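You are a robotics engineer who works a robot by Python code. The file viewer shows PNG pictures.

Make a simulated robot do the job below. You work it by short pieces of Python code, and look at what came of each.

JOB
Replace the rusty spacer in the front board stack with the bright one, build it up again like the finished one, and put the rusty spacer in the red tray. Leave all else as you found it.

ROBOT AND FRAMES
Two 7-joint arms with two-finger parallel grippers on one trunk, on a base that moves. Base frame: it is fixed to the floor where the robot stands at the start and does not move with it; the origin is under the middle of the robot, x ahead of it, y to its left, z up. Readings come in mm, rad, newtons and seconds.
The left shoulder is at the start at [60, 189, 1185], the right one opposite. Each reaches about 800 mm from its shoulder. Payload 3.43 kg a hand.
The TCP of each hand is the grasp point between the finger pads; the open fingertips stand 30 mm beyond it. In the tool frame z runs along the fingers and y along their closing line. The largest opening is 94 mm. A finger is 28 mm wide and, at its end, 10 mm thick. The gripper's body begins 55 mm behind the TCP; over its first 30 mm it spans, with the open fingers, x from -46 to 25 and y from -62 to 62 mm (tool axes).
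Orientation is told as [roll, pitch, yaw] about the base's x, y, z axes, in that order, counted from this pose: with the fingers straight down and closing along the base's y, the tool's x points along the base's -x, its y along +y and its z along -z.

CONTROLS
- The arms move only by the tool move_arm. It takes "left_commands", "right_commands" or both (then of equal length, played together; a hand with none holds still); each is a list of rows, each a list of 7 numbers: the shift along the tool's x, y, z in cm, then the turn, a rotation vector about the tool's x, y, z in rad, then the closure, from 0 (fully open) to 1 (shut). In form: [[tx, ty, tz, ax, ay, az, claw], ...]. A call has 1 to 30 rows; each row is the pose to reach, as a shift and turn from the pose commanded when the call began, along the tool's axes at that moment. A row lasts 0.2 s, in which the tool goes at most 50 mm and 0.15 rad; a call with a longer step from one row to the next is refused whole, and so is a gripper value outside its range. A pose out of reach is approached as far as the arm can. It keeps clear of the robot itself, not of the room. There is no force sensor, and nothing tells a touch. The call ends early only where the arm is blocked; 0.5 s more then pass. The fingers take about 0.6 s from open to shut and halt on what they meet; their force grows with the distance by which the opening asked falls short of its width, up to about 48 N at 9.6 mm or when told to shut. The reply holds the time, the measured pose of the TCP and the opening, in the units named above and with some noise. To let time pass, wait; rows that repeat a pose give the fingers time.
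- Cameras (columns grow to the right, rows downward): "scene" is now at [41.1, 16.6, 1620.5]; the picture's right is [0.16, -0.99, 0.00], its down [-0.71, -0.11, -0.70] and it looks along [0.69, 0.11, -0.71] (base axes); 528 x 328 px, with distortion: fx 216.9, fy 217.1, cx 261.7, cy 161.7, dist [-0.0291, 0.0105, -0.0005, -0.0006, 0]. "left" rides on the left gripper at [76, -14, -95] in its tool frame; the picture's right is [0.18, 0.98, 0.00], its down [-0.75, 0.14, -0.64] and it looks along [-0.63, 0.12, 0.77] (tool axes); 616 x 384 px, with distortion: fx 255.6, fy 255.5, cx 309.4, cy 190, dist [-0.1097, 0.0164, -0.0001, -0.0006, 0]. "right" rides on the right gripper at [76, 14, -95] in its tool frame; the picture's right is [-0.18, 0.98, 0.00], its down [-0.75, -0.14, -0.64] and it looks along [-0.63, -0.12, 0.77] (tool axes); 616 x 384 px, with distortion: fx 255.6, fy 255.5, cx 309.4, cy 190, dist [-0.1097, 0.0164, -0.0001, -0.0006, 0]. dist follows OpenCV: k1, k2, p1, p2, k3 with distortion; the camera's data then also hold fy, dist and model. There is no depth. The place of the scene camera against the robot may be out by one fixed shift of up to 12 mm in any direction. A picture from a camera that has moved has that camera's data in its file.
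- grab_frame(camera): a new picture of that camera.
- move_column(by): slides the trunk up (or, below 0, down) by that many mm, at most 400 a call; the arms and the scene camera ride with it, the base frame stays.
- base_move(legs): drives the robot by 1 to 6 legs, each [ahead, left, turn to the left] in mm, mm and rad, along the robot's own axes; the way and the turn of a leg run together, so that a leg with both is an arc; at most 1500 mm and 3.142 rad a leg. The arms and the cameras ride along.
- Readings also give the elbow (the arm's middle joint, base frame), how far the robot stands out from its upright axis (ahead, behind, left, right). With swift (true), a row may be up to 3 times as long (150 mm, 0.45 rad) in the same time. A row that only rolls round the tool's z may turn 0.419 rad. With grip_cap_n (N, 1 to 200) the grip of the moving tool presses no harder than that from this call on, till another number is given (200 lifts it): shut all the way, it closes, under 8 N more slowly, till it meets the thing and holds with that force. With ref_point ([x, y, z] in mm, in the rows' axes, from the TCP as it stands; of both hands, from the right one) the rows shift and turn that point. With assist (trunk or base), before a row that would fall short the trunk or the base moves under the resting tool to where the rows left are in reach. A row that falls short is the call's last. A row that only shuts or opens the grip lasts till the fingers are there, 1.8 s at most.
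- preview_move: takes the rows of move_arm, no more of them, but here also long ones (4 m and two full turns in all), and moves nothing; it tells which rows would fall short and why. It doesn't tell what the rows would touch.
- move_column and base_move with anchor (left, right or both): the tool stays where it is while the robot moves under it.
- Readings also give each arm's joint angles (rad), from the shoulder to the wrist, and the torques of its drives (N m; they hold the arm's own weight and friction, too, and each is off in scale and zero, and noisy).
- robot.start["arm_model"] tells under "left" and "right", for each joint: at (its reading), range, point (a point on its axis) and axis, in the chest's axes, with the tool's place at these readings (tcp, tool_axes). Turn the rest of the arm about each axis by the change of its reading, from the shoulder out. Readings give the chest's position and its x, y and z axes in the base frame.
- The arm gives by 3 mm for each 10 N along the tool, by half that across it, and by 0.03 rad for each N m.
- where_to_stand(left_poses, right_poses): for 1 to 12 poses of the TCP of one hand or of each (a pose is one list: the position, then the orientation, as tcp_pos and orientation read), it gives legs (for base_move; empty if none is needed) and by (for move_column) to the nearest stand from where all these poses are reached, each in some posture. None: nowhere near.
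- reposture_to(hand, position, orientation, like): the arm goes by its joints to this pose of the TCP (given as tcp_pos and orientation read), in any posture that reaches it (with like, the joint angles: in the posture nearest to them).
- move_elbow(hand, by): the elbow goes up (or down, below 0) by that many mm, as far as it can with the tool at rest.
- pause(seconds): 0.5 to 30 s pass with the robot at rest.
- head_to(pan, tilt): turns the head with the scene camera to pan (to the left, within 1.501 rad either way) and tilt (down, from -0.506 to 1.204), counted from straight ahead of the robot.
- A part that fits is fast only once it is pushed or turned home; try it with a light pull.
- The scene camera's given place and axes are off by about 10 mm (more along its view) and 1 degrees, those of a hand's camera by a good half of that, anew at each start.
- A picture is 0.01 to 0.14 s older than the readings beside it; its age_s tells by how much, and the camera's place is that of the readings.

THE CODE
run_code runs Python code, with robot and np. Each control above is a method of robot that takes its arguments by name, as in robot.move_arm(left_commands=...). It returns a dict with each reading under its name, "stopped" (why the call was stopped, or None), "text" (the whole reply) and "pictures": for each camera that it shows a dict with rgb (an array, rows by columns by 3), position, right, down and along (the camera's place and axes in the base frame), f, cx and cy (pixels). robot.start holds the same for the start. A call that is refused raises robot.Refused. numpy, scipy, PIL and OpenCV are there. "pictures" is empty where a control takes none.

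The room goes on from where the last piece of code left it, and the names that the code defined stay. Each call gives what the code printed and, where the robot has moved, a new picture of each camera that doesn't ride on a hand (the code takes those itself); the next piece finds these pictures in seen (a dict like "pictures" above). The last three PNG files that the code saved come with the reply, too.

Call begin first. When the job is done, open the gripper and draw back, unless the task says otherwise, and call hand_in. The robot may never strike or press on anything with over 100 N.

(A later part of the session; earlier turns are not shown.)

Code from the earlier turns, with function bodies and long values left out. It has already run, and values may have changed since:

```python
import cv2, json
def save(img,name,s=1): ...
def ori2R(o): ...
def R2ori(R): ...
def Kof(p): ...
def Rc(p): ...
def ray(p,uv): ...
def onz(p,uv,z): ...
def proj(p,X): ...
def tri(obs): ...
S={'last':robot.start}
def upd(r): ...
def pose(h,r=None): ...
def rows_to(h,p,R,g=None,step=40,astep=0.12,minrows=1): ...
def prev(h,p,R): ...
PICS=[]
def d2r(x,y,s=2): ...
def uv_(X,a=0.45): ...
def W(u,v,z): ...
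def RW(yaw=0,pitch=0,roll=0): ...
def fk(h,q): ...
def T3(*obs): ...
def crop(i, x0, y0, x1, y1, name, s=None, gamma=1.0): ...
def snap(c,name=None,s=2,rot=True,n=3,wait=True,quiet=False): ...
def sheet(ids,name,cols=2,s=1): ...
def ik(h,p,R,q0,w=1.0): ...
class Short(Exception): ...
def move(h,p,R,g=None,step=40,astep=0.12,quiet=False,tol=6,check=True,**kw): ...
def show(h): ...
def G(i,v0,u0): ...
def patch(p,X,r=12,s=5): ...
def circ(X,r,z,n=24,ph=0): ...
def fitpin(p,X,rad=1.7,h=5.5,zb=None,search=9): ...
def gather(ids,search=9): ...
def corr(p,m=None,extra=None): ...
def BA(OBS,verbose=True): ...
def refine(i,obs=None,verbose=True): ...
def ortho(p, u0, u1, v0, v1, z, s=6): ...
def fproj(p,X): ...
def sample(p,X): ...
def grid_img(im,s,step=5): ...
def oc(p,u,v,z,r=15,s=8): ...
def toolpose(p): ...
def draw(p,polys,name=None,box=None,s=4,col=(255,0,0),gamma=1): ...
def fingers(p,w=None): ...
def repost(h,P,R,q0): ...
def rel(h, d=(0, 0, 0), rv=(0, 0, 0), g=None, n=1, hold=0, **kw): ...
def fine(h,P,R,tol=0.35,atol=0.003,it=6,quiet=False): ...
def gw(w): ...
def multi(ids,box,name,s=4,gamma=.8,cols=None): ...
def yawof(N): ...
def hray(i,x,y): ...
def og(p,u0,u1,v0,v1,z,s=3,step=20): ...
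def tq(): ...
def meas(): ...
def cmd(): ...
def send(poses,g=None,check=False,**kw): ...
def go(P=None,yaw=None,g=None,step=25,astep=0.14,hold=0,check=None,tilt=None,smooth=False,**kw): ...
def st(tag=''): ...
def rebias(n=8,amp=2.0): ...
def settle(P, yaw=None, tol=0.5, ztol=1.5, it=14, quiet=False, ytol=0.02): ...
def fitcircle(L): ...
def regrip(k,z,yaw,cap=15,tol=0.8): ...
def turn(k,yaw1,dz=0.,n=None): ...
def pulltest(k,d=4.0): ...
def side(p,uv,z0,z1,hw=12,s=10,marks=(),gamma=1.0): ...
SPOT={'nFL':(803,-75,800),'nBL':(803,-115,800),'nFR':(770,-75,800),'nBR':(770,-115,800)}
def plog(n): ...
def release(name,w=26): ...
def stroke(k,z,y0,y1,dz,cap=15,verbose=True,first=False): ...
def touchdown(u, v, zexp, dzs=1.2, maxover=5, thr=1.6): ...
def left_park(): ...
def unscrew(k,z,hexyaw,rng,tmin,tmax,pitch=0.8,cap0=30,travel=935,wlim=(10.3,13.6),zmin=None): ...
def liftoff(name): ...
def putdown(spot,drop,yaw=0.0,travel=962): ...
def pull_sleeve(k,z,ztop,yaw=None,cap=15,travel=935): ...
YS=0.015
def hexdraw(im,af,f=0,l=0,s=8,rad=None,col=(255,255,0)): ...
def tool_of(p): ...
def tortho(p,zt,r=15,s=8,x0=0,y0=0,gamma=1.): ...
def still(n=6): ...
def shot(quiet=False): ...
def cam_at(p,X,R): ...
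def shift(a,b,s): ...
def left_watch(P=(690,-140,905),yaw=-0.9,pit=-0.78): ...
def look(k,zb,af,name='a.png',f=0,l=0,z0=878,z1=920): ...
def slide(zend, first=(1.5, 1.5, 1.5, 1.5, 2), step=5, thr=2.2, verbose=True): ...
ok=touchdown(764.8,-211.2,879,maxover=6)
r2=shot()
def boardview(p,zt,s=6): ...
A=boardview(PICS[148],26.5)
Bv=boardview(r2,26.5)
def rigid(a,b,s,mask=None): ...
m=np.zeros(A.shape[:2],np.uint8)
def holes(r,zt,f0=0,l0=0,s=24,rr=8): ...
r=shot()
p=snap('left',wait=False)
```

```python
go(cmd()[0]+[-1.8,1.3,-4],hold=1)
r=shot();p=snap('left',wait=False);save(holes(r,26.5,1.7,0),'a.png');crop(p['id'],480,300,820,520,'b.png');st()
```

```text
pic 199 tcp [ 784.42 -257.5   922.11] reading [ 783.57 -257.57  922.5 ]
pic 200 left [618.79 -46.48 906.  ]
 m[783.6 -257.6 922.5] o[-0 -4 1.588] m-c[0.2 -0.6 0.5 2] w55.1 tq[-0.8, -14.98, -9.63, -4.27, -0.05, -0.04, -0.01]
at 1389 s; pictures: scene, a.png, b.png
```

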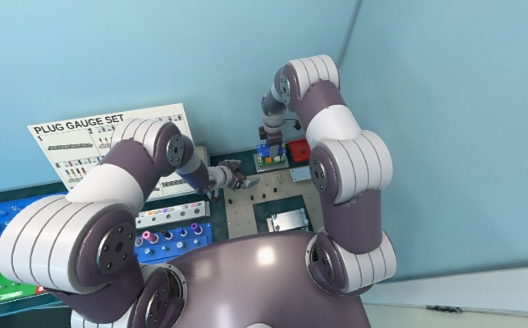

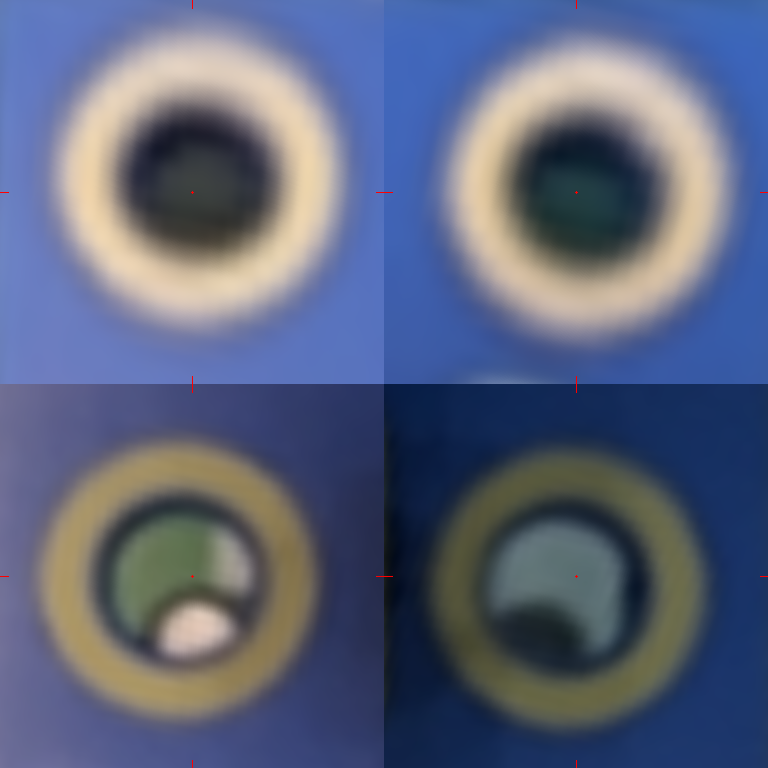

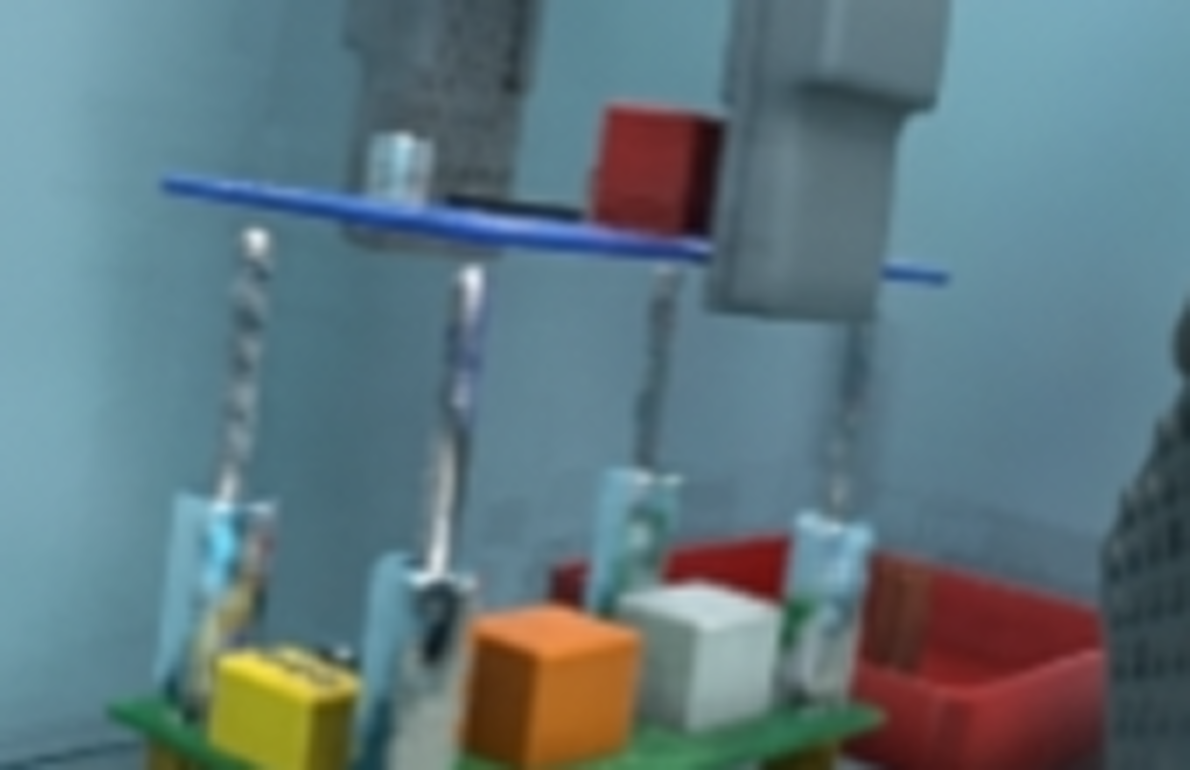

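```python
go(cmd()[0]+[0.2,-0.9,-2.2],hold=1)
r=shot();save(holes(r,26.5,1.7,0)[384:],'a.png');st()
```

```text
pic 201 tcp [ 785.85 -256.63  919.83] reading [ 783.93 -257.3   918.7 ]
 m[783.9 -257.3 918.7] o[-0 -4 1.588] m-c[0.3 0.6 -1.1 2] w55.1 tq[-0.81, -15.03, -9.66, -3.93, -0.09, -0.03, -0.01]
at 1390 s; pictures: scene, a.png
```

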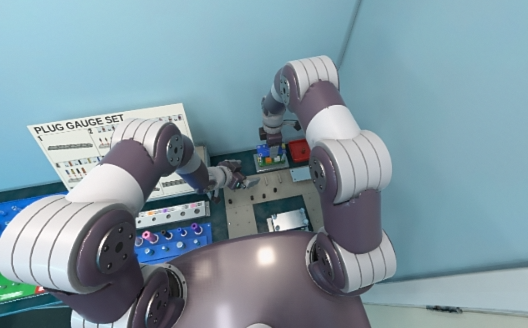

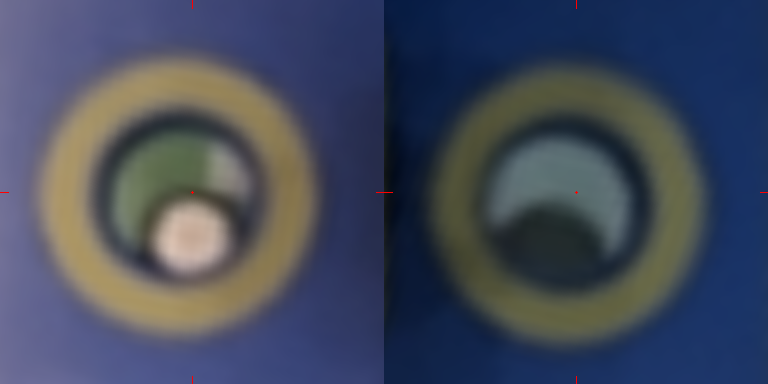

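```python
go(cmd()[0]+[0.3,-0.8,-0.6],hold=1)
r=shot();save(holes(r,26.5,1.7,0)[384:],'a.png');st()
```

```text
pic 202 tcp [ 784.48 -258.18  920.53] reading [ 784.39 -258.18  919.5 ]
 m[784.4 -258.2 919.5] o[-0 -4 1.588] m-c[0.5 0.5 0.3 2] w55.1 tq[-0.88, -15.0, -9.95, -4.02, -0.1, -0.02, -0.01]
at 1391 s; pictures: scene, a.png
```

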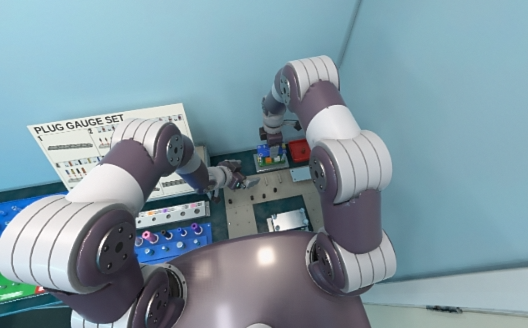

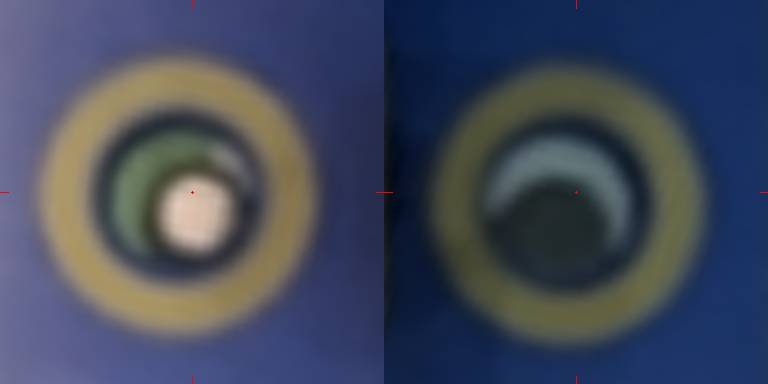

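```python
go(cmd()[0]+[0.4,0.2,-1.2],hold=1)
ok=slide(885,first=(1.5,1.5,1.5,1.5,2,3),thr=1.8);print(ok)
r=snap('right','b.png');p=snap('left');crop(p['id'],480,340,820,660,'a.png')
```

```text
916.5 m[785.1 -258.6 916.8] o[2 -4 1.588] m-c[0.8 -0.1 0.3 2] w55.1 tq[-0.74, -15.22, -9.27, -3.77, -0.14, -0.03, -0.01]
  915.0 m[785.6 -258.2 913.7] o[-0 -4 1.588] m-c[1.3 0.3 -1.3 2] w55.1 tq[-0.71, -14.7, -9.57, -3.99, -0.13, 0.01, -0.05]
  913.5 m[786.0 -259.9 912.1] o[2 -4 1.588] m-c[1.7 -1.4 -1.4 2] w55.1 tq[-0.78, -14.84, -9.35, -4.02, -0.1, -0.02, -0.03]
  912.0 m[784.8 -257.8 910.9] o[-0 -4 1.588] m-c[0.5 0.7 -1.1 2] w55.1 tq[-1.07, -14.6, -9.51, -4.35, 0.09, -0.15, -0.04]
  910.0 m[784.9 -259.0 910.2] o[-0 -4 1.588] m-c[0.6 -0.5 0.2 2] w55.1 tq[-0.83, -14.94, -9.47, -4.1, -0.14, -0.1, -0.01]
  907.0 m[785.6 -258.6 906.8] o[-0 -4 1.588] m-c[1.3 -0.1 -0.2 2] w55.1 tq[-0.84, -15.54, -9.5, -3.93, -0.06, -0.1, 0.0]
  902.0 m[784.3 -259.8 900.3] o[2 -4 1.588] m-c[-0.0 -1.3 -1.7 2] w55.1 tq[-0.94, -15.5, -8.96, -3.8, -0.11, -0.01, -0.06]
  897.0 m[783.8 -259.0 896.6] o[2 -4 1.588] m-c[-0.5 -0.5 -0.4 2] w55.1 tq[-0.89, -15.49, -9.35, -3.8, -0.09, -0.1, 0.0]
  892.0 m[783.9 -259.3 890.2] o[2 -4 1.588] m-c[-0.4 -0.8 -1.8 2] w55.1 tq[-0.94, -15.73, -9.23, -3.62, -0.05, -0.1, 0.03]
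  888.9 m[784.5 -257.9 887.4] o[-0 -4 1.588] m-c[0.2 0.6 -1.5 2] w55.1 tq[-0.72, -14.65, -9.31, -4.05, -0.07, -0.11, -0.04]
True
pic 203 right [ 771.53 -335.15  983.  ]
pic 204 left [618.83 -46.39 906.  ]
at 1399 s; pictures: scene, b.png, a.png
```

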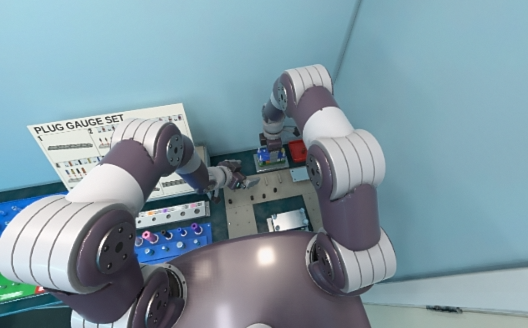

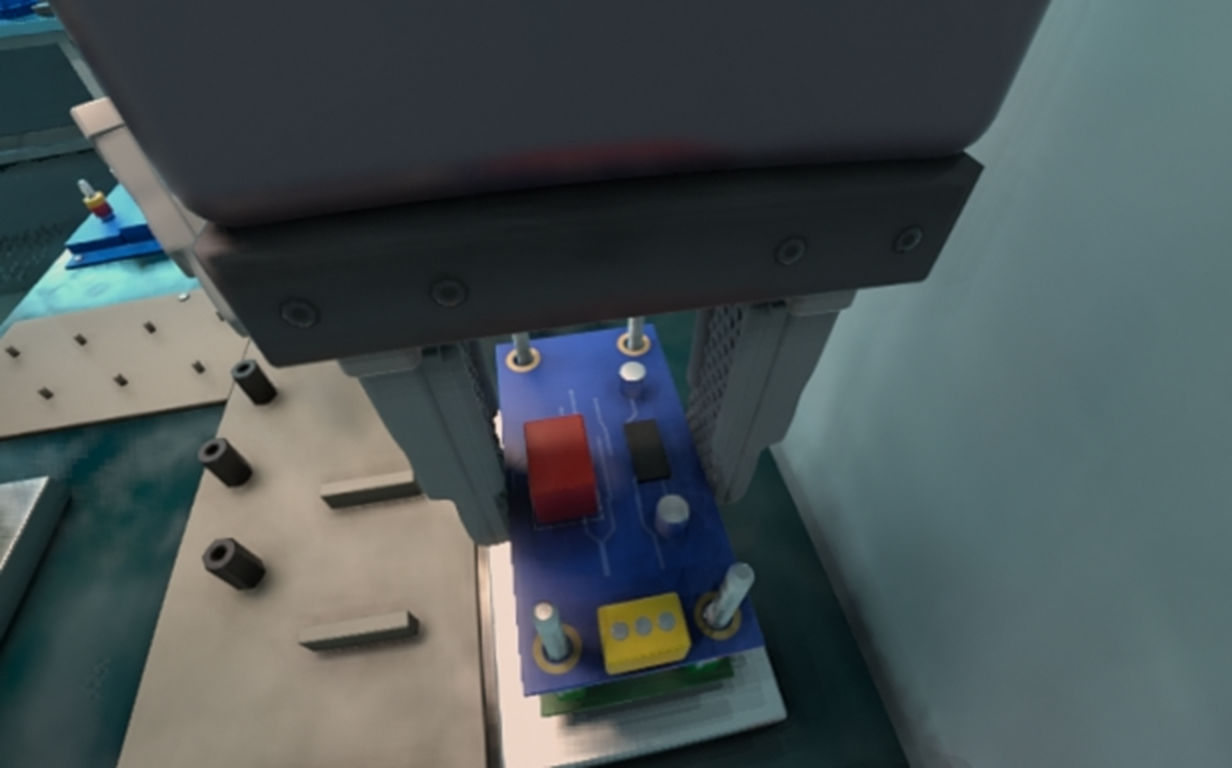

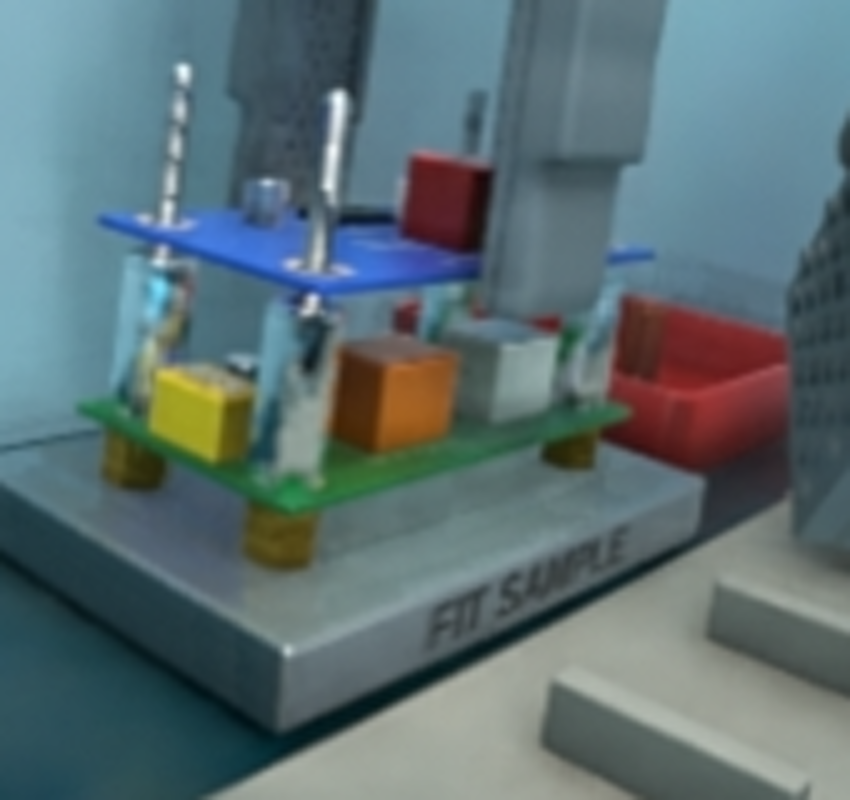

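```python
ok=touchdown(784.3,-258.5,885,maxover=7);st('down %s'%ok);assert ok
go([784.3,-258.5,meas()[0][2]-0.5],hold=1);go(g=gw(70),hold=2);go([784.3,-258.5,940],step=10,hold=1)
def left_back(far=True):
    if uv_(pose('left')[0])[1]<-115: move('left',W(650,-100,945),RW(-0.9,-0.68),tol=14,quiet=True)
    if far and uv_(pose('left')[0])[1]<0: left_park()
def pick(name,z,cap=20,w=23,travel=950):
    u,v,_=SPOT[name]
    go([min(cmd()[0][0],785),cmd()[0][1],travel],yaw=0,g=gw(w),tilt=(0,0));go([min(u,775),v,travel]);go([u,v,z+40]);go([u,v,z+4],step=9);go([u,v,z],hold=1)
    r0=shot(True);go(g=1.0,grip_cap_n=cap,hold=1);st('closed '+name);r1=shot(True)
    go([u,v,z+8],step=3);go([u,v,z+45],step=12);go([min(u,775),v,travel+12]);return r0,r1
left_back(False)
r0,r1=pick('kBL',846.5)
ZB=846.5-800.3
save(np.hstack([hexdraw(tortho(r0,ZB-22,s=12),12,s=12,rad=3.2),hexdraw(tortho(r0,ZB,s=12),12,s=12),hexdraw(tortho(r1,ZB,s=12),12,s=12)]),'b.png')
go([785,-215,962],yaw=YS);left_watch((705,-140,895),-0.95,-0.8)
go([803.3,-211,955]);go([803.3,-211,943],step=4,hold=1)
look('BL',ZB,12);
```

```text
down True m[785.3 -258.4 883.6] o[-2 -4 1.588] m-c[1.0 0.1 1.9 2] w55.1 tq[-0.66, -13.14, -7.99, -2.93, 0.06, -0.05, -0.07]
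closed kBL m[648.6 -249.6 845.5] o[2 1 -0.001] m-c[0.6 -1.6 -1.0 -1] w11.5 tq[-0.93, -10.79, -6.4, -1.68, -0.04, -0.03, 0.0]
left [ 703.6  -139.65  893.7 ] [0.008, -0.795, -0.95] w 94.0 q [-0.339, 0.377, 1.208, 1.398, -0.728, -0.67, 0.14] t 1423.1 
pic 207 tcp [ 803.79 -210.59  943.37] reading [ 803.69 -210.65  942.7 ]
cmd [ 803.3 -211.   943. ] left cam [619.22 -48.8  905.8 ]
at 1425 s; pictures: scene, b.png, a.png
```

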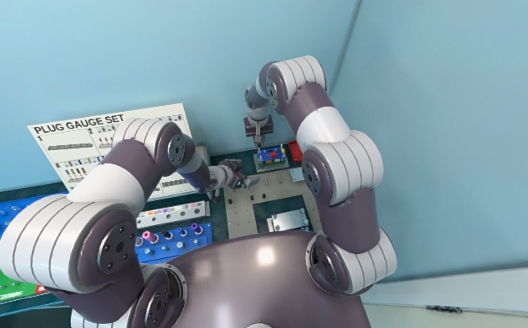

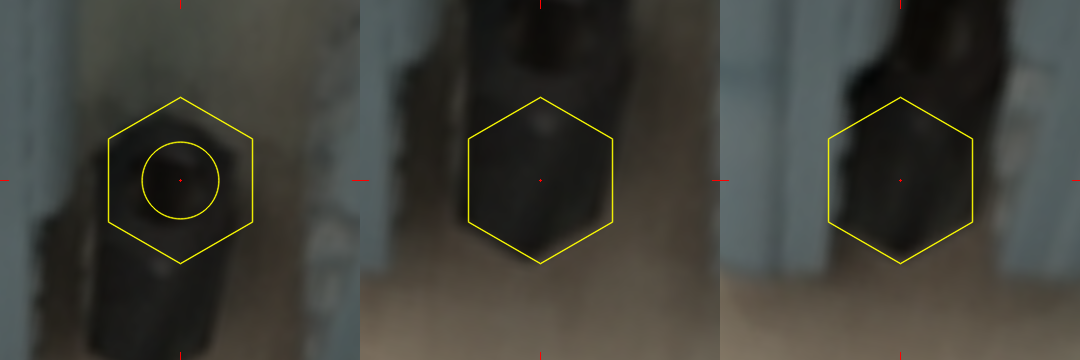

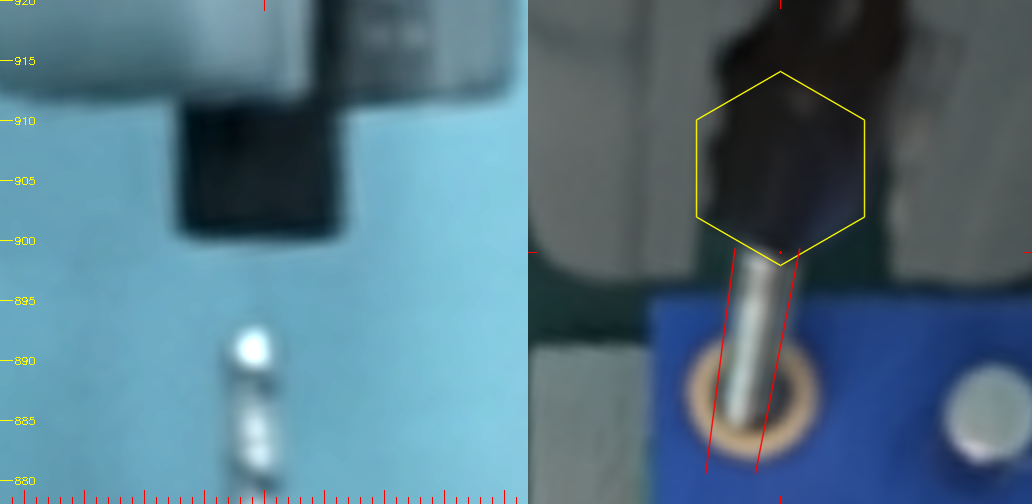

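```python
go(cmd()[0]+[1.0,-0.3,-5],step=2.5,hold=1)
look('BL',ZB,12);
```

```text
pic 209 tcp [ 803.46 -211.28  937.58] reading [ 802.67 -211.38  936.7 ]
cmd [ 804.3 -211.3  938. ] left cam [619.22 -48.8  905.8 ]
at 1427 s; pictures: scene, a.png
```

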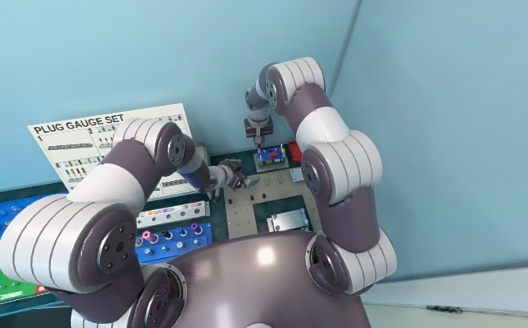

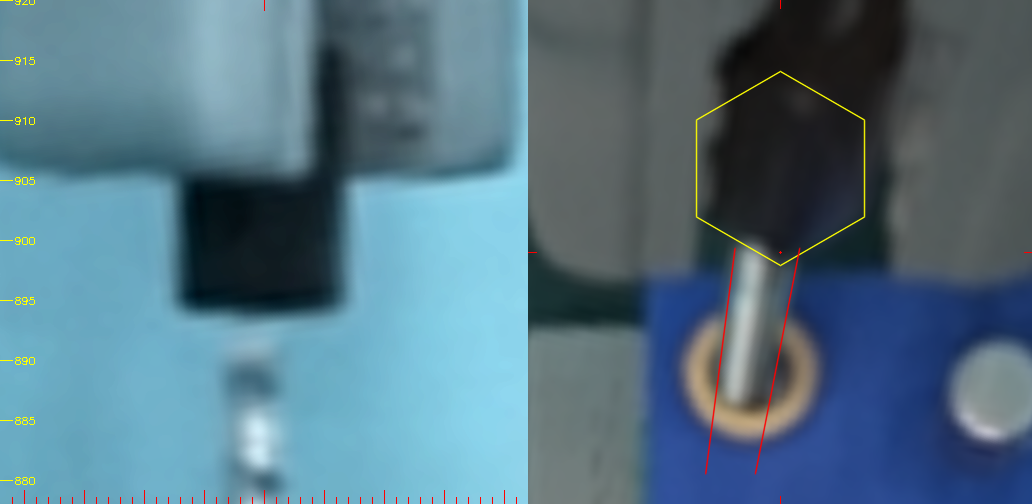

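```python
def seat(zexp,w=22,up=935):
    u,v,_=cmd()[0];ok=touchdown(u,v,zexp,maxover=7);st('down %s'%ok);assert ok
    z=meas()[0][2];go([u,v,z-0.5],hold=1);go(g=gw(w),hold=2);go([u,v,up],step=10,hold=1);return z
go(cmd()[0]+[0.8,0.1,-0.5],hold=1)
ok=slide(903.5,first=(1.5,1.5,1.5,1.5,2,3),thr=1.8);print(ok)
if ok: seat(903.5);p=snap('left');crop(p['id'],480,300,820,620,'a.png')
```

```text
936.0 m[804.2 -210.2 934.8] o[6 -4 0.015] m-c[-0.9 1.0 -1.2 0] w11.5 tq[-0.81, -15.6, -9.77, -4.47, -0.03, -0.11, -0.03]
  934.5 m[805.2 -210.7 934.5] o[6 -4 0.015] m-c[0.1 0.5 0.0 0] w11.5 tq[-0.19, -14.85, -10.29, -5.16, -0.04, -0.6, -0.06]
  933.0 m[805.1 -210.8 934.4] o[6 -4 0.015] m-c[-0.0 0.4 1.4 0] w11.5 tq[-0.98, -13.53, -9.07, -4.39, -0.05, -0.48, 0.01]
  931.5 m[805.4 -210.9 930.7] o[6 -2 0.015] m-c[0.3 0.3 -0.8 0] w11.5 tq[-0.91, -16.33, -10.3, -4.63, 0.06, -0.36, 0.01]
  929.5 m[805.1 -211.4 927.9] o[6 -2 0.015] m-c[-0.0 -0.2 -1.6 0] w11.5 tq[-0.83, -15.72, -11.0, -5.35, 0.02, -0.51, -0.05]
  926.5 m[805.6 -211.5 927.2] o[6 -4 0.015] m-c[0.5 -0.3 0.7 0] w11.5 tq[-0.74, -16.07, -9.98, -4.41, -0.09, -0.2, 0.02]
  921.5 m[805.6 -212.0 920.7] o[6 -4 0.015] m-c[0.5 -0.8 -0.8 0] w11.5 tq[-1.52, -15.38, -10.3, -5.08, 0.11, -0.33, 0.02]
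  916.5 m[804.9 -211.5 915.9] o[6 -4 0.015] m-c[-0.2 -0.3 -0.6 0] w11.5 tq[-0.8, -15.49, -9.79, -4.43, -0.01, -0.17, 0.02]
  911.5 m[803.8 -212.6 912.9] o[6 -4 0.015] m-c[-1.3 -1.4 1.4 0] w11.5 tq[-1.03, -15.82, -9.62, -3.95, -0.11, -0.08, 0.04]
  907.4 m[804.8 -211.5 907.0] o[7 -2 0.018] m-c[-0.3 -0.3 -0.4 3] w11.5 tq[-0.33, -15.81, -11.03, -5.32, -0.21, -0.57, -0.05]
True
down True m[805.9 -210.8 901.6] o[6 -5 0.017] m-c[0.8 0.4 1.4 2] w11.5 tq[-1.08, -13.15, -8.38, -3.54, -0.04, -0.08, 0.0]
pic 211 left [619.22 -48.8  905.9 ]
at 1440 s; pictures: scene, a.png
```

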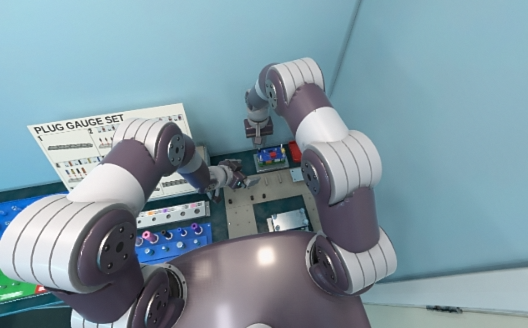

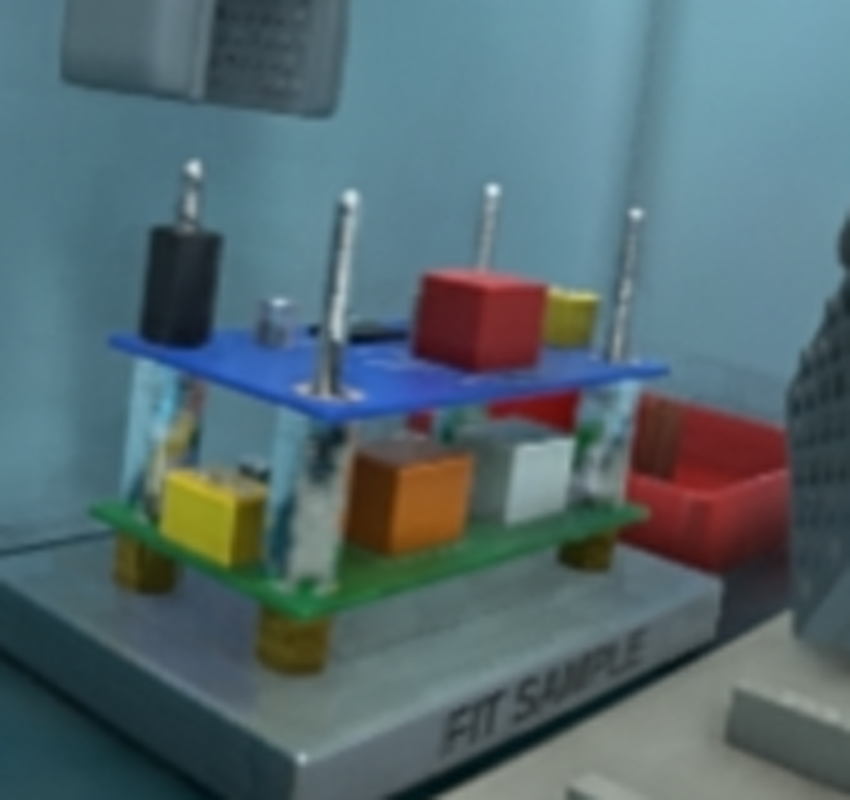

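```python
left_back(True)
r0,r1=pick('kBR',851.3);ZB=851.3-800.3
go([785,-300,966],yaw=YS);left_watch((712,-165,895),-0.95,-0.8)
go([805.8,-303.5,958]);go([805.8,-303.5,944.5],step=4,hold=1)
look('BR',ZB,12);
```

```text
left [ 578.61  108.31 1030.  ] [0.001, -0.353, -0.901] w 94.0 q [0.417, 0.075, 0.372, 2.428, -2.035, -0.384, 0.749] t 1443.2 
closed kBR m[630.6 -154.9 851.3] o[0 3 -0.000] m-c[0.6 0.1 0.0 -0] w11.4 tq[-0.66, -11.01, -6.54, -1.48, -0.16, 0.1, 0.04]
left [ 714.94 -167.    897.9 ] [-0.015, -0.801, -0.942] w 94.0 q [-0.4, 0.454, 1.091, 1.403, -0.705, -0.648, 0.185] t 1460.1 
pic 214 tcp [ 807.11 -303.34  944.99] reading [ 806.4  -304.58  945.1 ]
cmd [ 805.8 -303.5  944.5] left cam [632.6  -75.81 907.4 ]
at 1464 s; pictures: scene, a.png
```

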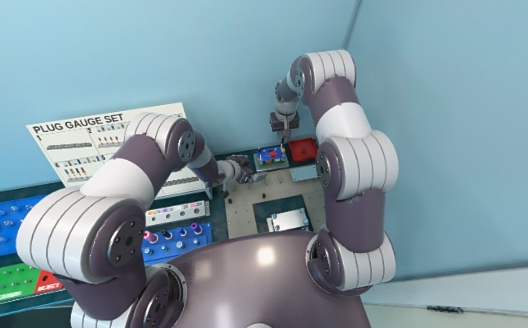

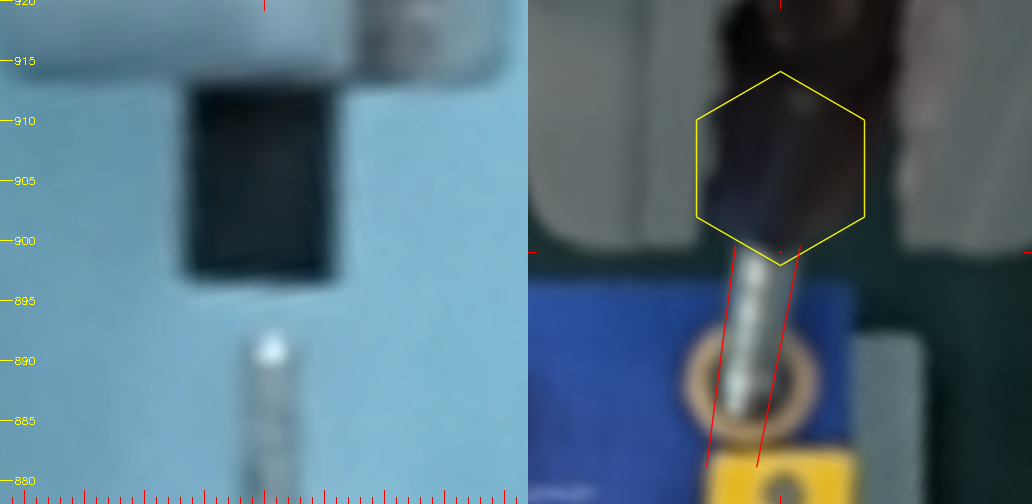

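```python
go(cmd()[0]+[-1.2,0.2,-2],step=2.5,hold=1)
look('BR',ZB,12);
```

```text
pic 216 tcp [ 804.84 -303.89  942.63] reading [ 805.41 -303.88  942.1 ]
cmd [ 804.6 -303.3  942.5] left cam [632.6  -75.81 907.4 ]
at 1465 s; pictures: scene, a.png
```

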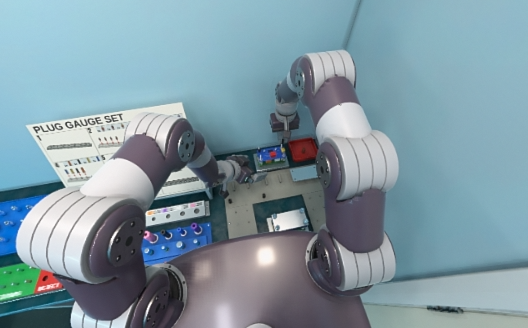

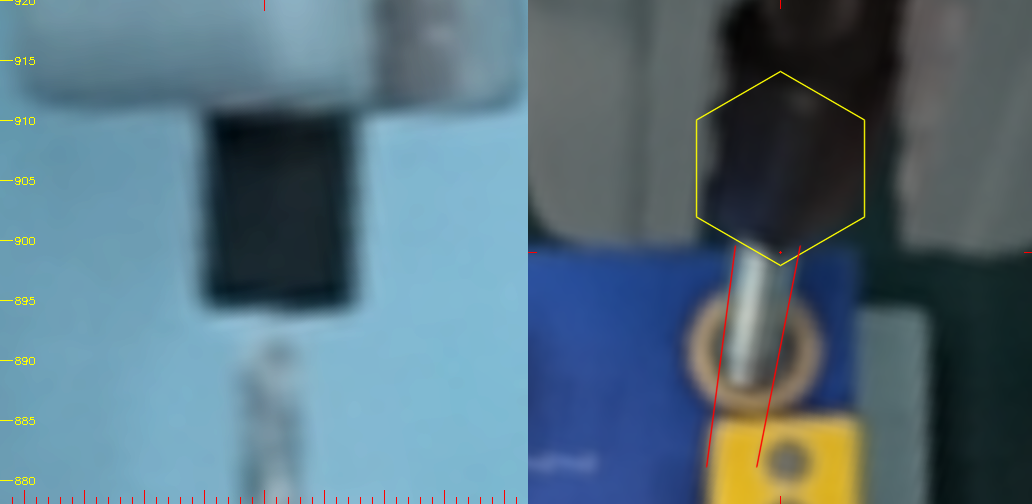

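```python
go(cmd()[0]+[0.4,0,-0.5],hold=1)
ok=slide(908,first=(1.5,1.5,1.5,1.5,2,3),thr=1.8);print(ok);assert ok
seat(908);p=snap('left');crop(p['id'],480,300,820,620,'b.png')
left_back(True)
r0,r1=pick('kFR',851.3);ZB=851.3-800.3
go([765,-300,966],yaw=YS);left_watch((690,-175,895),-1.05,-0.8)
go([766.8,-304,958]);go([766.8,-304,943],step=4,hold=1)
look('FR',ZB,12);
```

```text
940.5 m[804.7 -304.6 940.8] o[5 -2 0.009] m-c[-0.3 -1.3 0.3 -6] w11.4 tq[-0.75, -15.43, -9.73, -3.93, -0.1, -0.1, -0.03]
  939.0 m[805.7 -303.5 939.1] o[5 0 0.009] m-c[0.7 -0.2 0.1 -6] w11.4 tq[-0.55, -15.61, -9.4, -4.04, -0.02, -0.11, -0.01]
  937.5 m[805.0 -304.2 937.9] o[5 0 0.009] m-c[0.0 -0.9 0.4 -6] w11.4 tq[-0.67, -15.02, -9.82, -4.29, -0.05, -0.07, -0.03]
  936.0 m[805.8 -304.0 936.4] o[5 -2 0.009] m-c[0.8 -0.7 0.4 -6] w11.4 tq[-0.31, -15.17, -9.68, -4.5, -0.03, -0.07, -0.06]
  934.0 m[805.9 -303.7 934.5] o[5 -2 0.009] m-c[0.9 -0.4 0.5 -6] w11.4 tq[-0.79, -15.33, -9.83, -4.37, -0.09, -0.09, 0.0]
  931.0 m[806.0 -304.0 930.0] o[5 -2 0.009] m-c[1.0 -0.7 -1.0 -6] w11.4 tq[-0.57, -14.98, -9.65, -4.49, -0.06, -0.09, -0.03]
  926.0 m[805.7 -302.7 926.1] o[5 -2 0.009] m-c[0.7 0.6 0.1 -6] w11.4 tq[-0.42, -14.83, -9.88, -4.55, -0.08, -0.13, -0.01]
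  921.0 m[805.5 -305.7 919.4] o[5 0 0.009] m-c[0.5 -2.4 -1.6 -6] w11.4 tq[-0.47, -15.46, -9.7, -4.27, -0.15, -0.22, -0.02]
  916.0 m[806.3 -303.5 916.0] o[5 -2 0.009] m-c[1.3 -0.2 0.0 -6] w11.4 tq[-0.8, -15.55, -9.63, -4.23, -0.04, -0.08, 0.01]
  911.9 m[806.1 -304.1 910.3] o[5 -2 0.009] m-c[1.1 -0.8 -1.6 -6] w11.4 tq[-0.41, -15.99, -9.92, -4.07, -0.06, 0.0, -0.06]
True
down True m[805.2 -303.7 907.4] o[3 -2 0.009] m-c[0.2 -0.4 1.5 -6] w11.4 tq[-0.8, -13.02, -8.44, -3.97, 0.12, -0.26, -0.04]
pic 218 left [632.6  -75.81 907.4 ]
left [ 576.26  110.33 1029.1 ] [-0.004, -0.353, -0.898] w 94.0 q [0.426, 0.089, 0.323, 2.457, -2.054, -0.389, 0.761] t 1481.4 
closed kFR m[629.6 -70.6 850.9] o[-0 -4 0.000] m-c[-0.4 -0.6 -0.4 0] w11.5 tq[-0.73, -13.35, -8.01, -2.63, -0.08, -0.03, -0.03]
left [ 687.83 -173.23  893.9 ] [0.008, -0.797, -1.058] w 94.0 q [-0.421, 0.408, 1.108, 1.47, -0.745, -0.681, 0.136] t 1501.0 
pic 221 tcp [ 765.77 -303.2   942.69] reading [ 766.13 -303.34  943.5 ]
cmd [ 766.8 -304.   943. ] left cam [614.98 -75.74 905.2 ]
at 1504 s; pictures: scene, b.png, a.png
```

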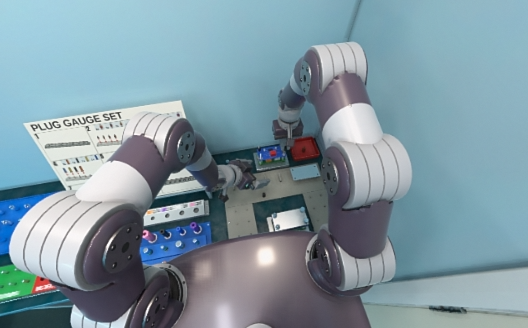

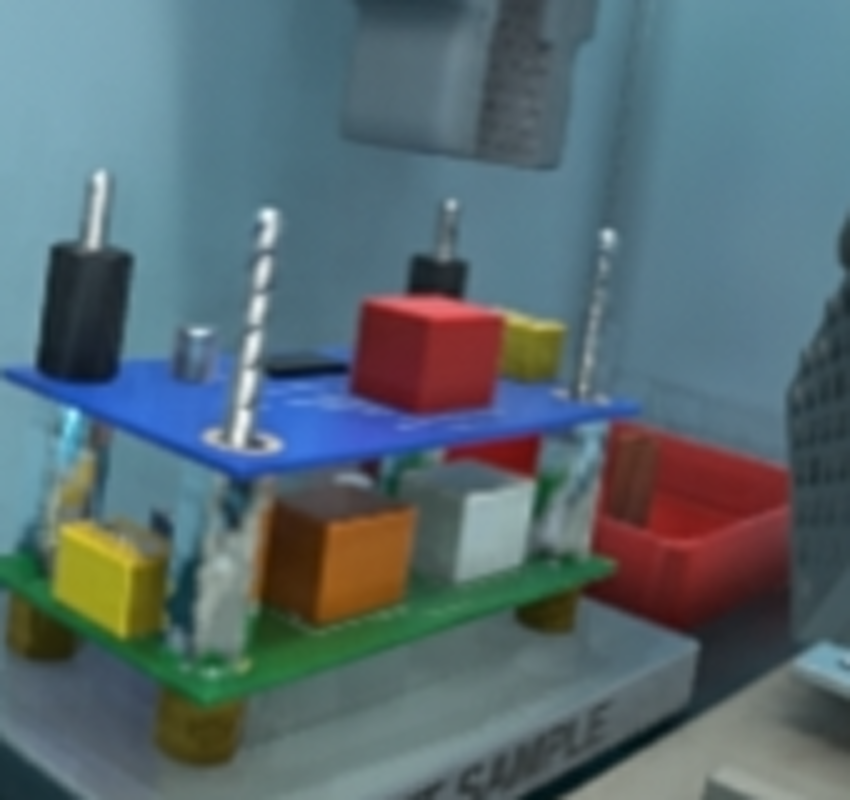

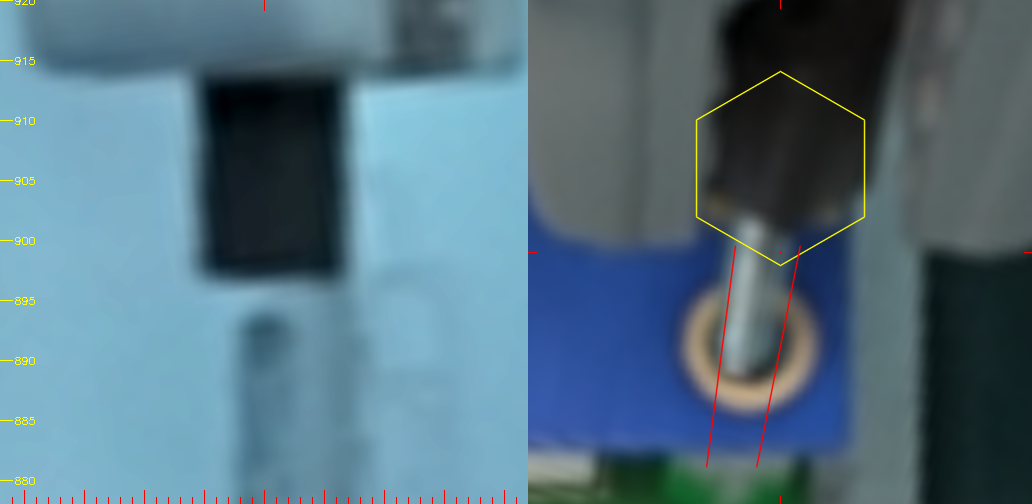

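```python
go(cmd()[0]+[0.2,0.5,-1.2],hold=1)
ok=slide(908,first=(1.5,1.5,1.5,1.5,2,3),thr=1.8);print(ok);assert ok
seat(908);p=snap('left');crop(p['id'],420,300,820,640,'b.png')
left_back(True)
r0,r1=pick('kFL',846.7);ZB=846.7-800.3
go([765,-215,962],yaw=YS);left_watch((705,-140,895),-0.95,-0.8)
go([765.2,-211.5,954]);go([765.2,-211.5,938.5],step=4,hold=1)
look('FL',ZB,12);
```

```text
940.3 m[767.1 -305.4 940.5] o[2 -1 0.010] m-c[0.1 -1.9 0.2 -5] w11.5 tq[-0.6, -13.62, -8.73, -3.64, -0.07, -0.16, -0.02]
  938.8 m[766.7 -305.3 940.0] o[2 -1 0.010] m-c[-0.3 -1.8 1.2 -5] w11.5 tq[-0.24, -11.88, -8.65, -3.79, -0.11, -0.16, -0.01]
  937.3 m[766.0 -303.6 937.4] o[2 1 0.011] m-c[-1.0 -0.1 0.1 -4] w11.5 tq[-0.67, -14.71, -9.59, -4.02, -0.11, -0.3, -0.02]
  935.8 m[766.6 -302.8 936.5] o[2 1 0.011] m-c[-0.4 0.7 0.7 -4] w11.5 tq[-0.16, -13.58, -10.27, -5.04, -0.15, -0.44, -0.05]
  933.8 m[766.9 -303.8 934.2] o[2 3 0.011] m-c[-0.1 -0.3 0.4 -4] w11.5 tq[-0.13, -14.0, -10.24, -5.03, -0.25, -0.59, -0.03]
  930.8 m[766.4 -304.0 931.1] o[2 1 0.011] m-c[-0.6 -0.5 0.3 -4] w11.5 tq[-0.21, -14.05, -10.47, -5.05, -0.2, -0.56, -0.05]
  925.8 m[766.5 -303.6 925.9] o[2 3 0.011] m-c[-0.5 -0.1 0.1 -4] w11.5 tq[-0.21, -14.7, -10.62, -5.37, -0.31, -0.93, 0.05]
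  920.8 m[766.7 -302.5 921.3] o[2 3 0.011] m-c[-0.3 1.0 0.5 -4] w11.5 tq[-0.43, -15.08, -10.47, -5.16, -0.24, -1.13, 0.0]
  915.8 m[764.8 -304.1 916.0] o[2 1 0.011] m-c[-2.2 -0.6 0.2 -4] w11.5 tq[-0.14, -14.46, -10.39, -5.04, -0.2, -0.9, -0.05]
  911.9 m[767.5 -302.9 911.2] o[2 0 0.011] m-c[0.5 0.6 -0.7 -4] w11.5 tq[-0.47, -14.15, -9.53, -4.05, -0.15, -0.37, -0.03]
True
down True m[766.1 -303.8 907.9] o[2 1 0.011] m-c[-0.9 -0.3 4.4 -4] w11.5 tq[-0.62, -10.29, -7.28, -4.41, -0.23, -1.17, 0.03]
pic 223 left [614.98 -75.74 905.3 ]
left [ 577.29  107.17 1029.9 ] [-0.007, -0.358, -0.903] w 94.0 q [0.421, 0.037, 0.37, 2.426, -2.124, -0.415, 0.838] t 1521.1 
closed kFL m[631.4 -200.5 845.6] o[-1 2 0.004] m-c[1.4 -0.5 -1.1 4] w11.1 tq[-0.62, -10.43, -5.88, -1.51, -0.11, 0.13, 0.03]
left [ 708.89 -143.64  893.9 ] [-0.006, -0.808, -0.944] w 94.0 q [-0.335, 0.398, 1.094, 1.491, -0.74, -0.684, 0.154] t 1538.1 
pic 226 tcp [ 764.39 -212.21  938.24] reading [ 764.17 -211.99  938.6 ]
cmd [ 765.2 -211.5  938.5] left cam [626.18 -51.16 904.7 ]
at 1541 s; pictures: scene, b.png, a.png
```

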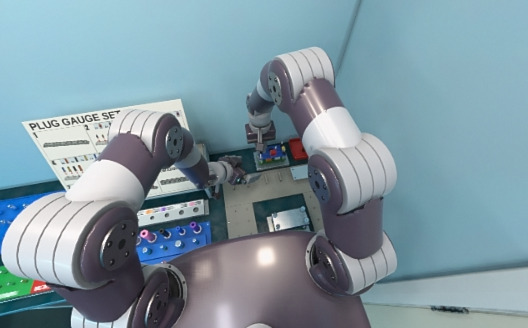

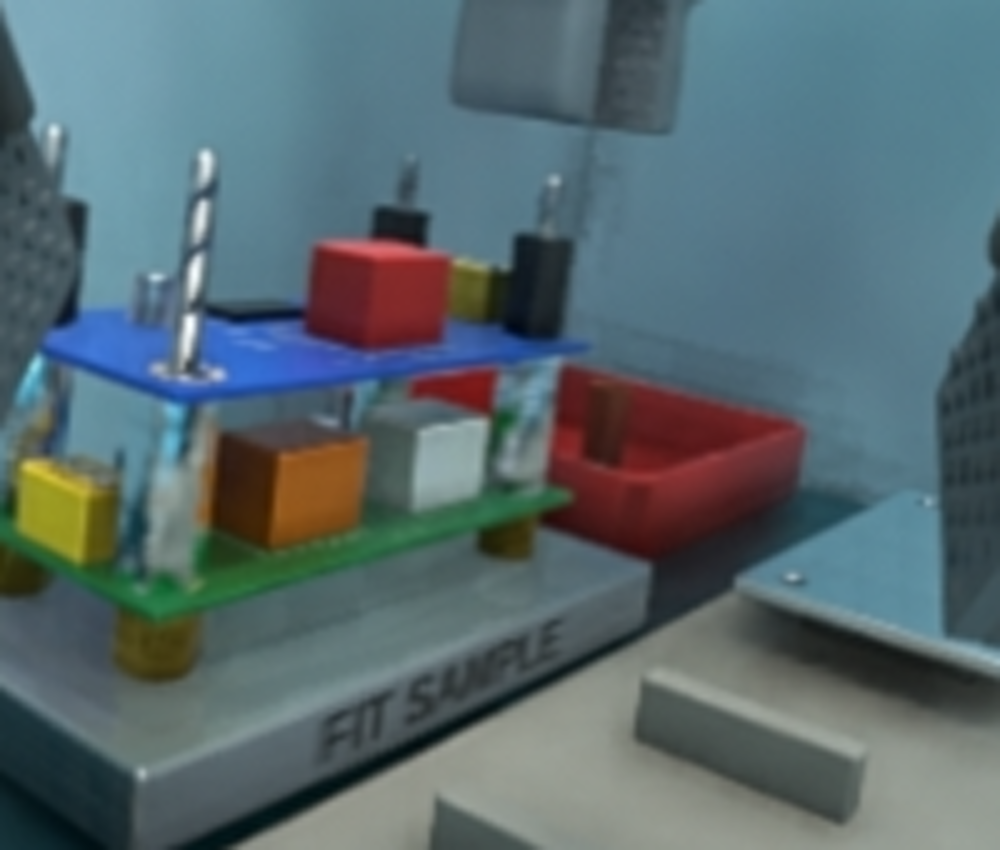

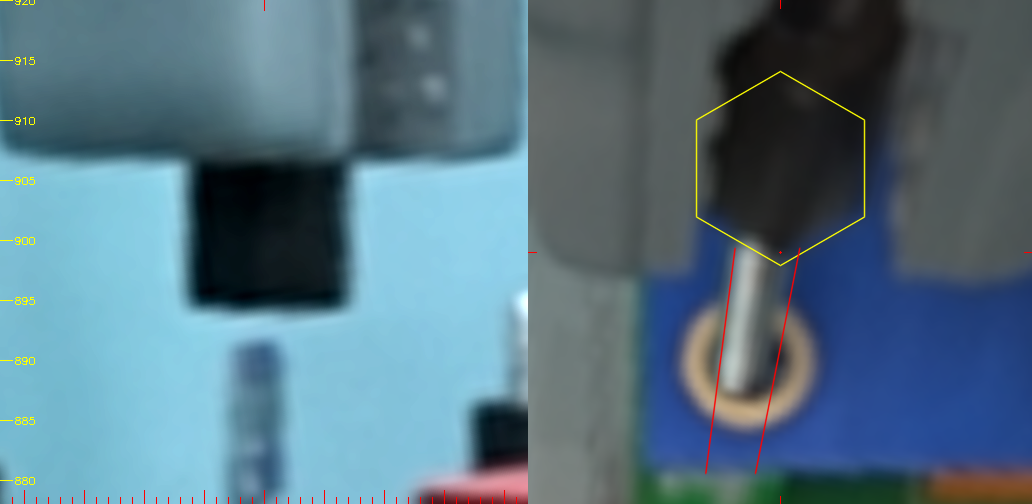

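```python
go(cmd()[0]+[0.6,0.6,-1.0],hold=1)
ok=slide(903.5,first=(1.5,1.5,1.5,1.5,2,3),thr=1.8);print(ok);assert ok
seat(903.5);p=snap('left');crop(p['id'],460,300,820,640,'b.png')
left_back(False);move('left',W(600,-40,1000),RW(-0.9,-0.5),tol=14,quiet=True)
go([740,-330,945],yaw=0.012-np.pi/2,g=gw(69));go([696.5,-379,940]);go([696.5,-379,870]);go([696.5,-379,839.3],step=8,hold=1)
r0=shot();go(g=1.0,grip_cap_n=20,hold=1);st('closed');go([696.5,-379,850],step=3);go([696.5,-379,880],step=10,hold=1);r2=shot()
A=boardview(PICS[112],23);Bv=boardview(r2,23);save(np.hstack([A,Bv]),'c.png')
go([696.5,-379,940]);go([780,-262,940]);go([785.2,-257.3,930],yaw=YS-np.pi/2,hold=1);go([785.2,-257.3,921],step=4,hold=1)
r=shot();save(holes(r,23,0,0),'a.png');st()
```

```text
936.0 m[766.1 -212.5 935.9] o[-3 0 0.014] m-c[0.3 -1.6 -0.1 -1] w11.1 tq[-0.69, -13.83, -9.27, -3.79, -0.06, -0.06, -0.02]
  934.5 m[766.3 -210.8 934.5] o[-3 0 0.014] m-c[0.5 0.1 0.0 -1] w11.1 tq[-0.85, -14.45, -9.32, -3.87, 0.05, -0.06, -0.06]
  933.0 m[765.6 -211.5 931.2] o[-3 0 0.014] m-c[-0.2 -0.6 -1.8 -1] w11.1 tq[-0.94, -13.84, -9.24, -4.15, -0.01, -0.09, -0.01]
  931.5 m[766.4 -211.8 931.7] o[-3 0 0.014] m-c[0.6 -0.9 0.2 -1] w11.1 tq[-1.06, -14.16, -9.48, -4.21, -0.06, 0.05, 0.04]
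  929.5 m[765.3 -211.9 927.9] o[-3 0 0.014] m-c[-0.5 -1.0 -1.6 -1] w11.1 tq[-0.88, -14.33, -9.22, -4.14, -0.08, -0.1, -0.02]
  926.5 m[765.9 -212.1 925.8] o[-3 0 0.014] m-c[0.1 -1.2 -0.7 -1] w11.1 tq[-0.74, -14.56, -9.61, -3.99, -0.08, 0.06, 0.03]
  921.5 m[765.5 -211.6 921.9] o[-3 0 0.014] m-c[-0.3 -0.7 0.4 -1] w11.1 tq[-0.79, -14.38, -9.25, -3.92, -0.09, -0.08, 0.0]
  916.5 m[767.4 -211.5 916.7] o[-3 0 0.014] m-c[1.6 -0.6 0.2 -1] w11.1 tq[-0.69, -14.46, -9.46, -3.9, -0.04, -0.08, -0.05]
  911.5 m[766.2 -210.1 911.6] o[-3 0 0.014] m-c[0.4 0.8 0.1 -1] w11.1 tq[-0.77, -14.67, -9.34, -4.0, -0.1, -0.09, 0.0]
  907.4 m[766.9 -210.9 907.6] o[-3 0 0.014] m-c[1.1 0.0 0.2 -1] w11.1 tq[-0.87, -14.3, -9.29, -3.9, -0.08, -0.06, -0.02]
True
down True m[766.4 -212.0 903.2] o[-3 0 0.014] m-c[0.6 -1.1 3.0 -1] w11.1 tq[-1.74, -10.85, -6.88, -3.05, 0.19, -0.32, 0.05]
pic 228 left [626.18 -51.16 904.8 ]
pic 229 tcp [ 696.44 -379.43  838.53] reading [ 698.95 -378.28  838.  ]
closed m[698.3 -378.3 838.1] o[2 3 -1.558] m-c[1.8 0.7 -1.2 1] w55.1 tq[-0.72, -13.12, -8.3, -2.56, -0.12, -0.05, -0.01]
pic 230 tcp [ 696.09 -378.6   878.55] reading [ 696.4  -378.94  878.  ]
pic 231 tcp [ 784.19 -258.56  919.19] reading [ 785.2 -258.8  919.8]
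 m[785.2 -258.8 919.8] o[2 3 -1.558] m-c[0.0 -1.5 -1.2 -2] w55.1 tq[-0.59, -15.02, -9.73, -4.22, -0.09, -0.07, 0.01]
at 1573 s; pictures: scene, b.png, c.png, a.png
```

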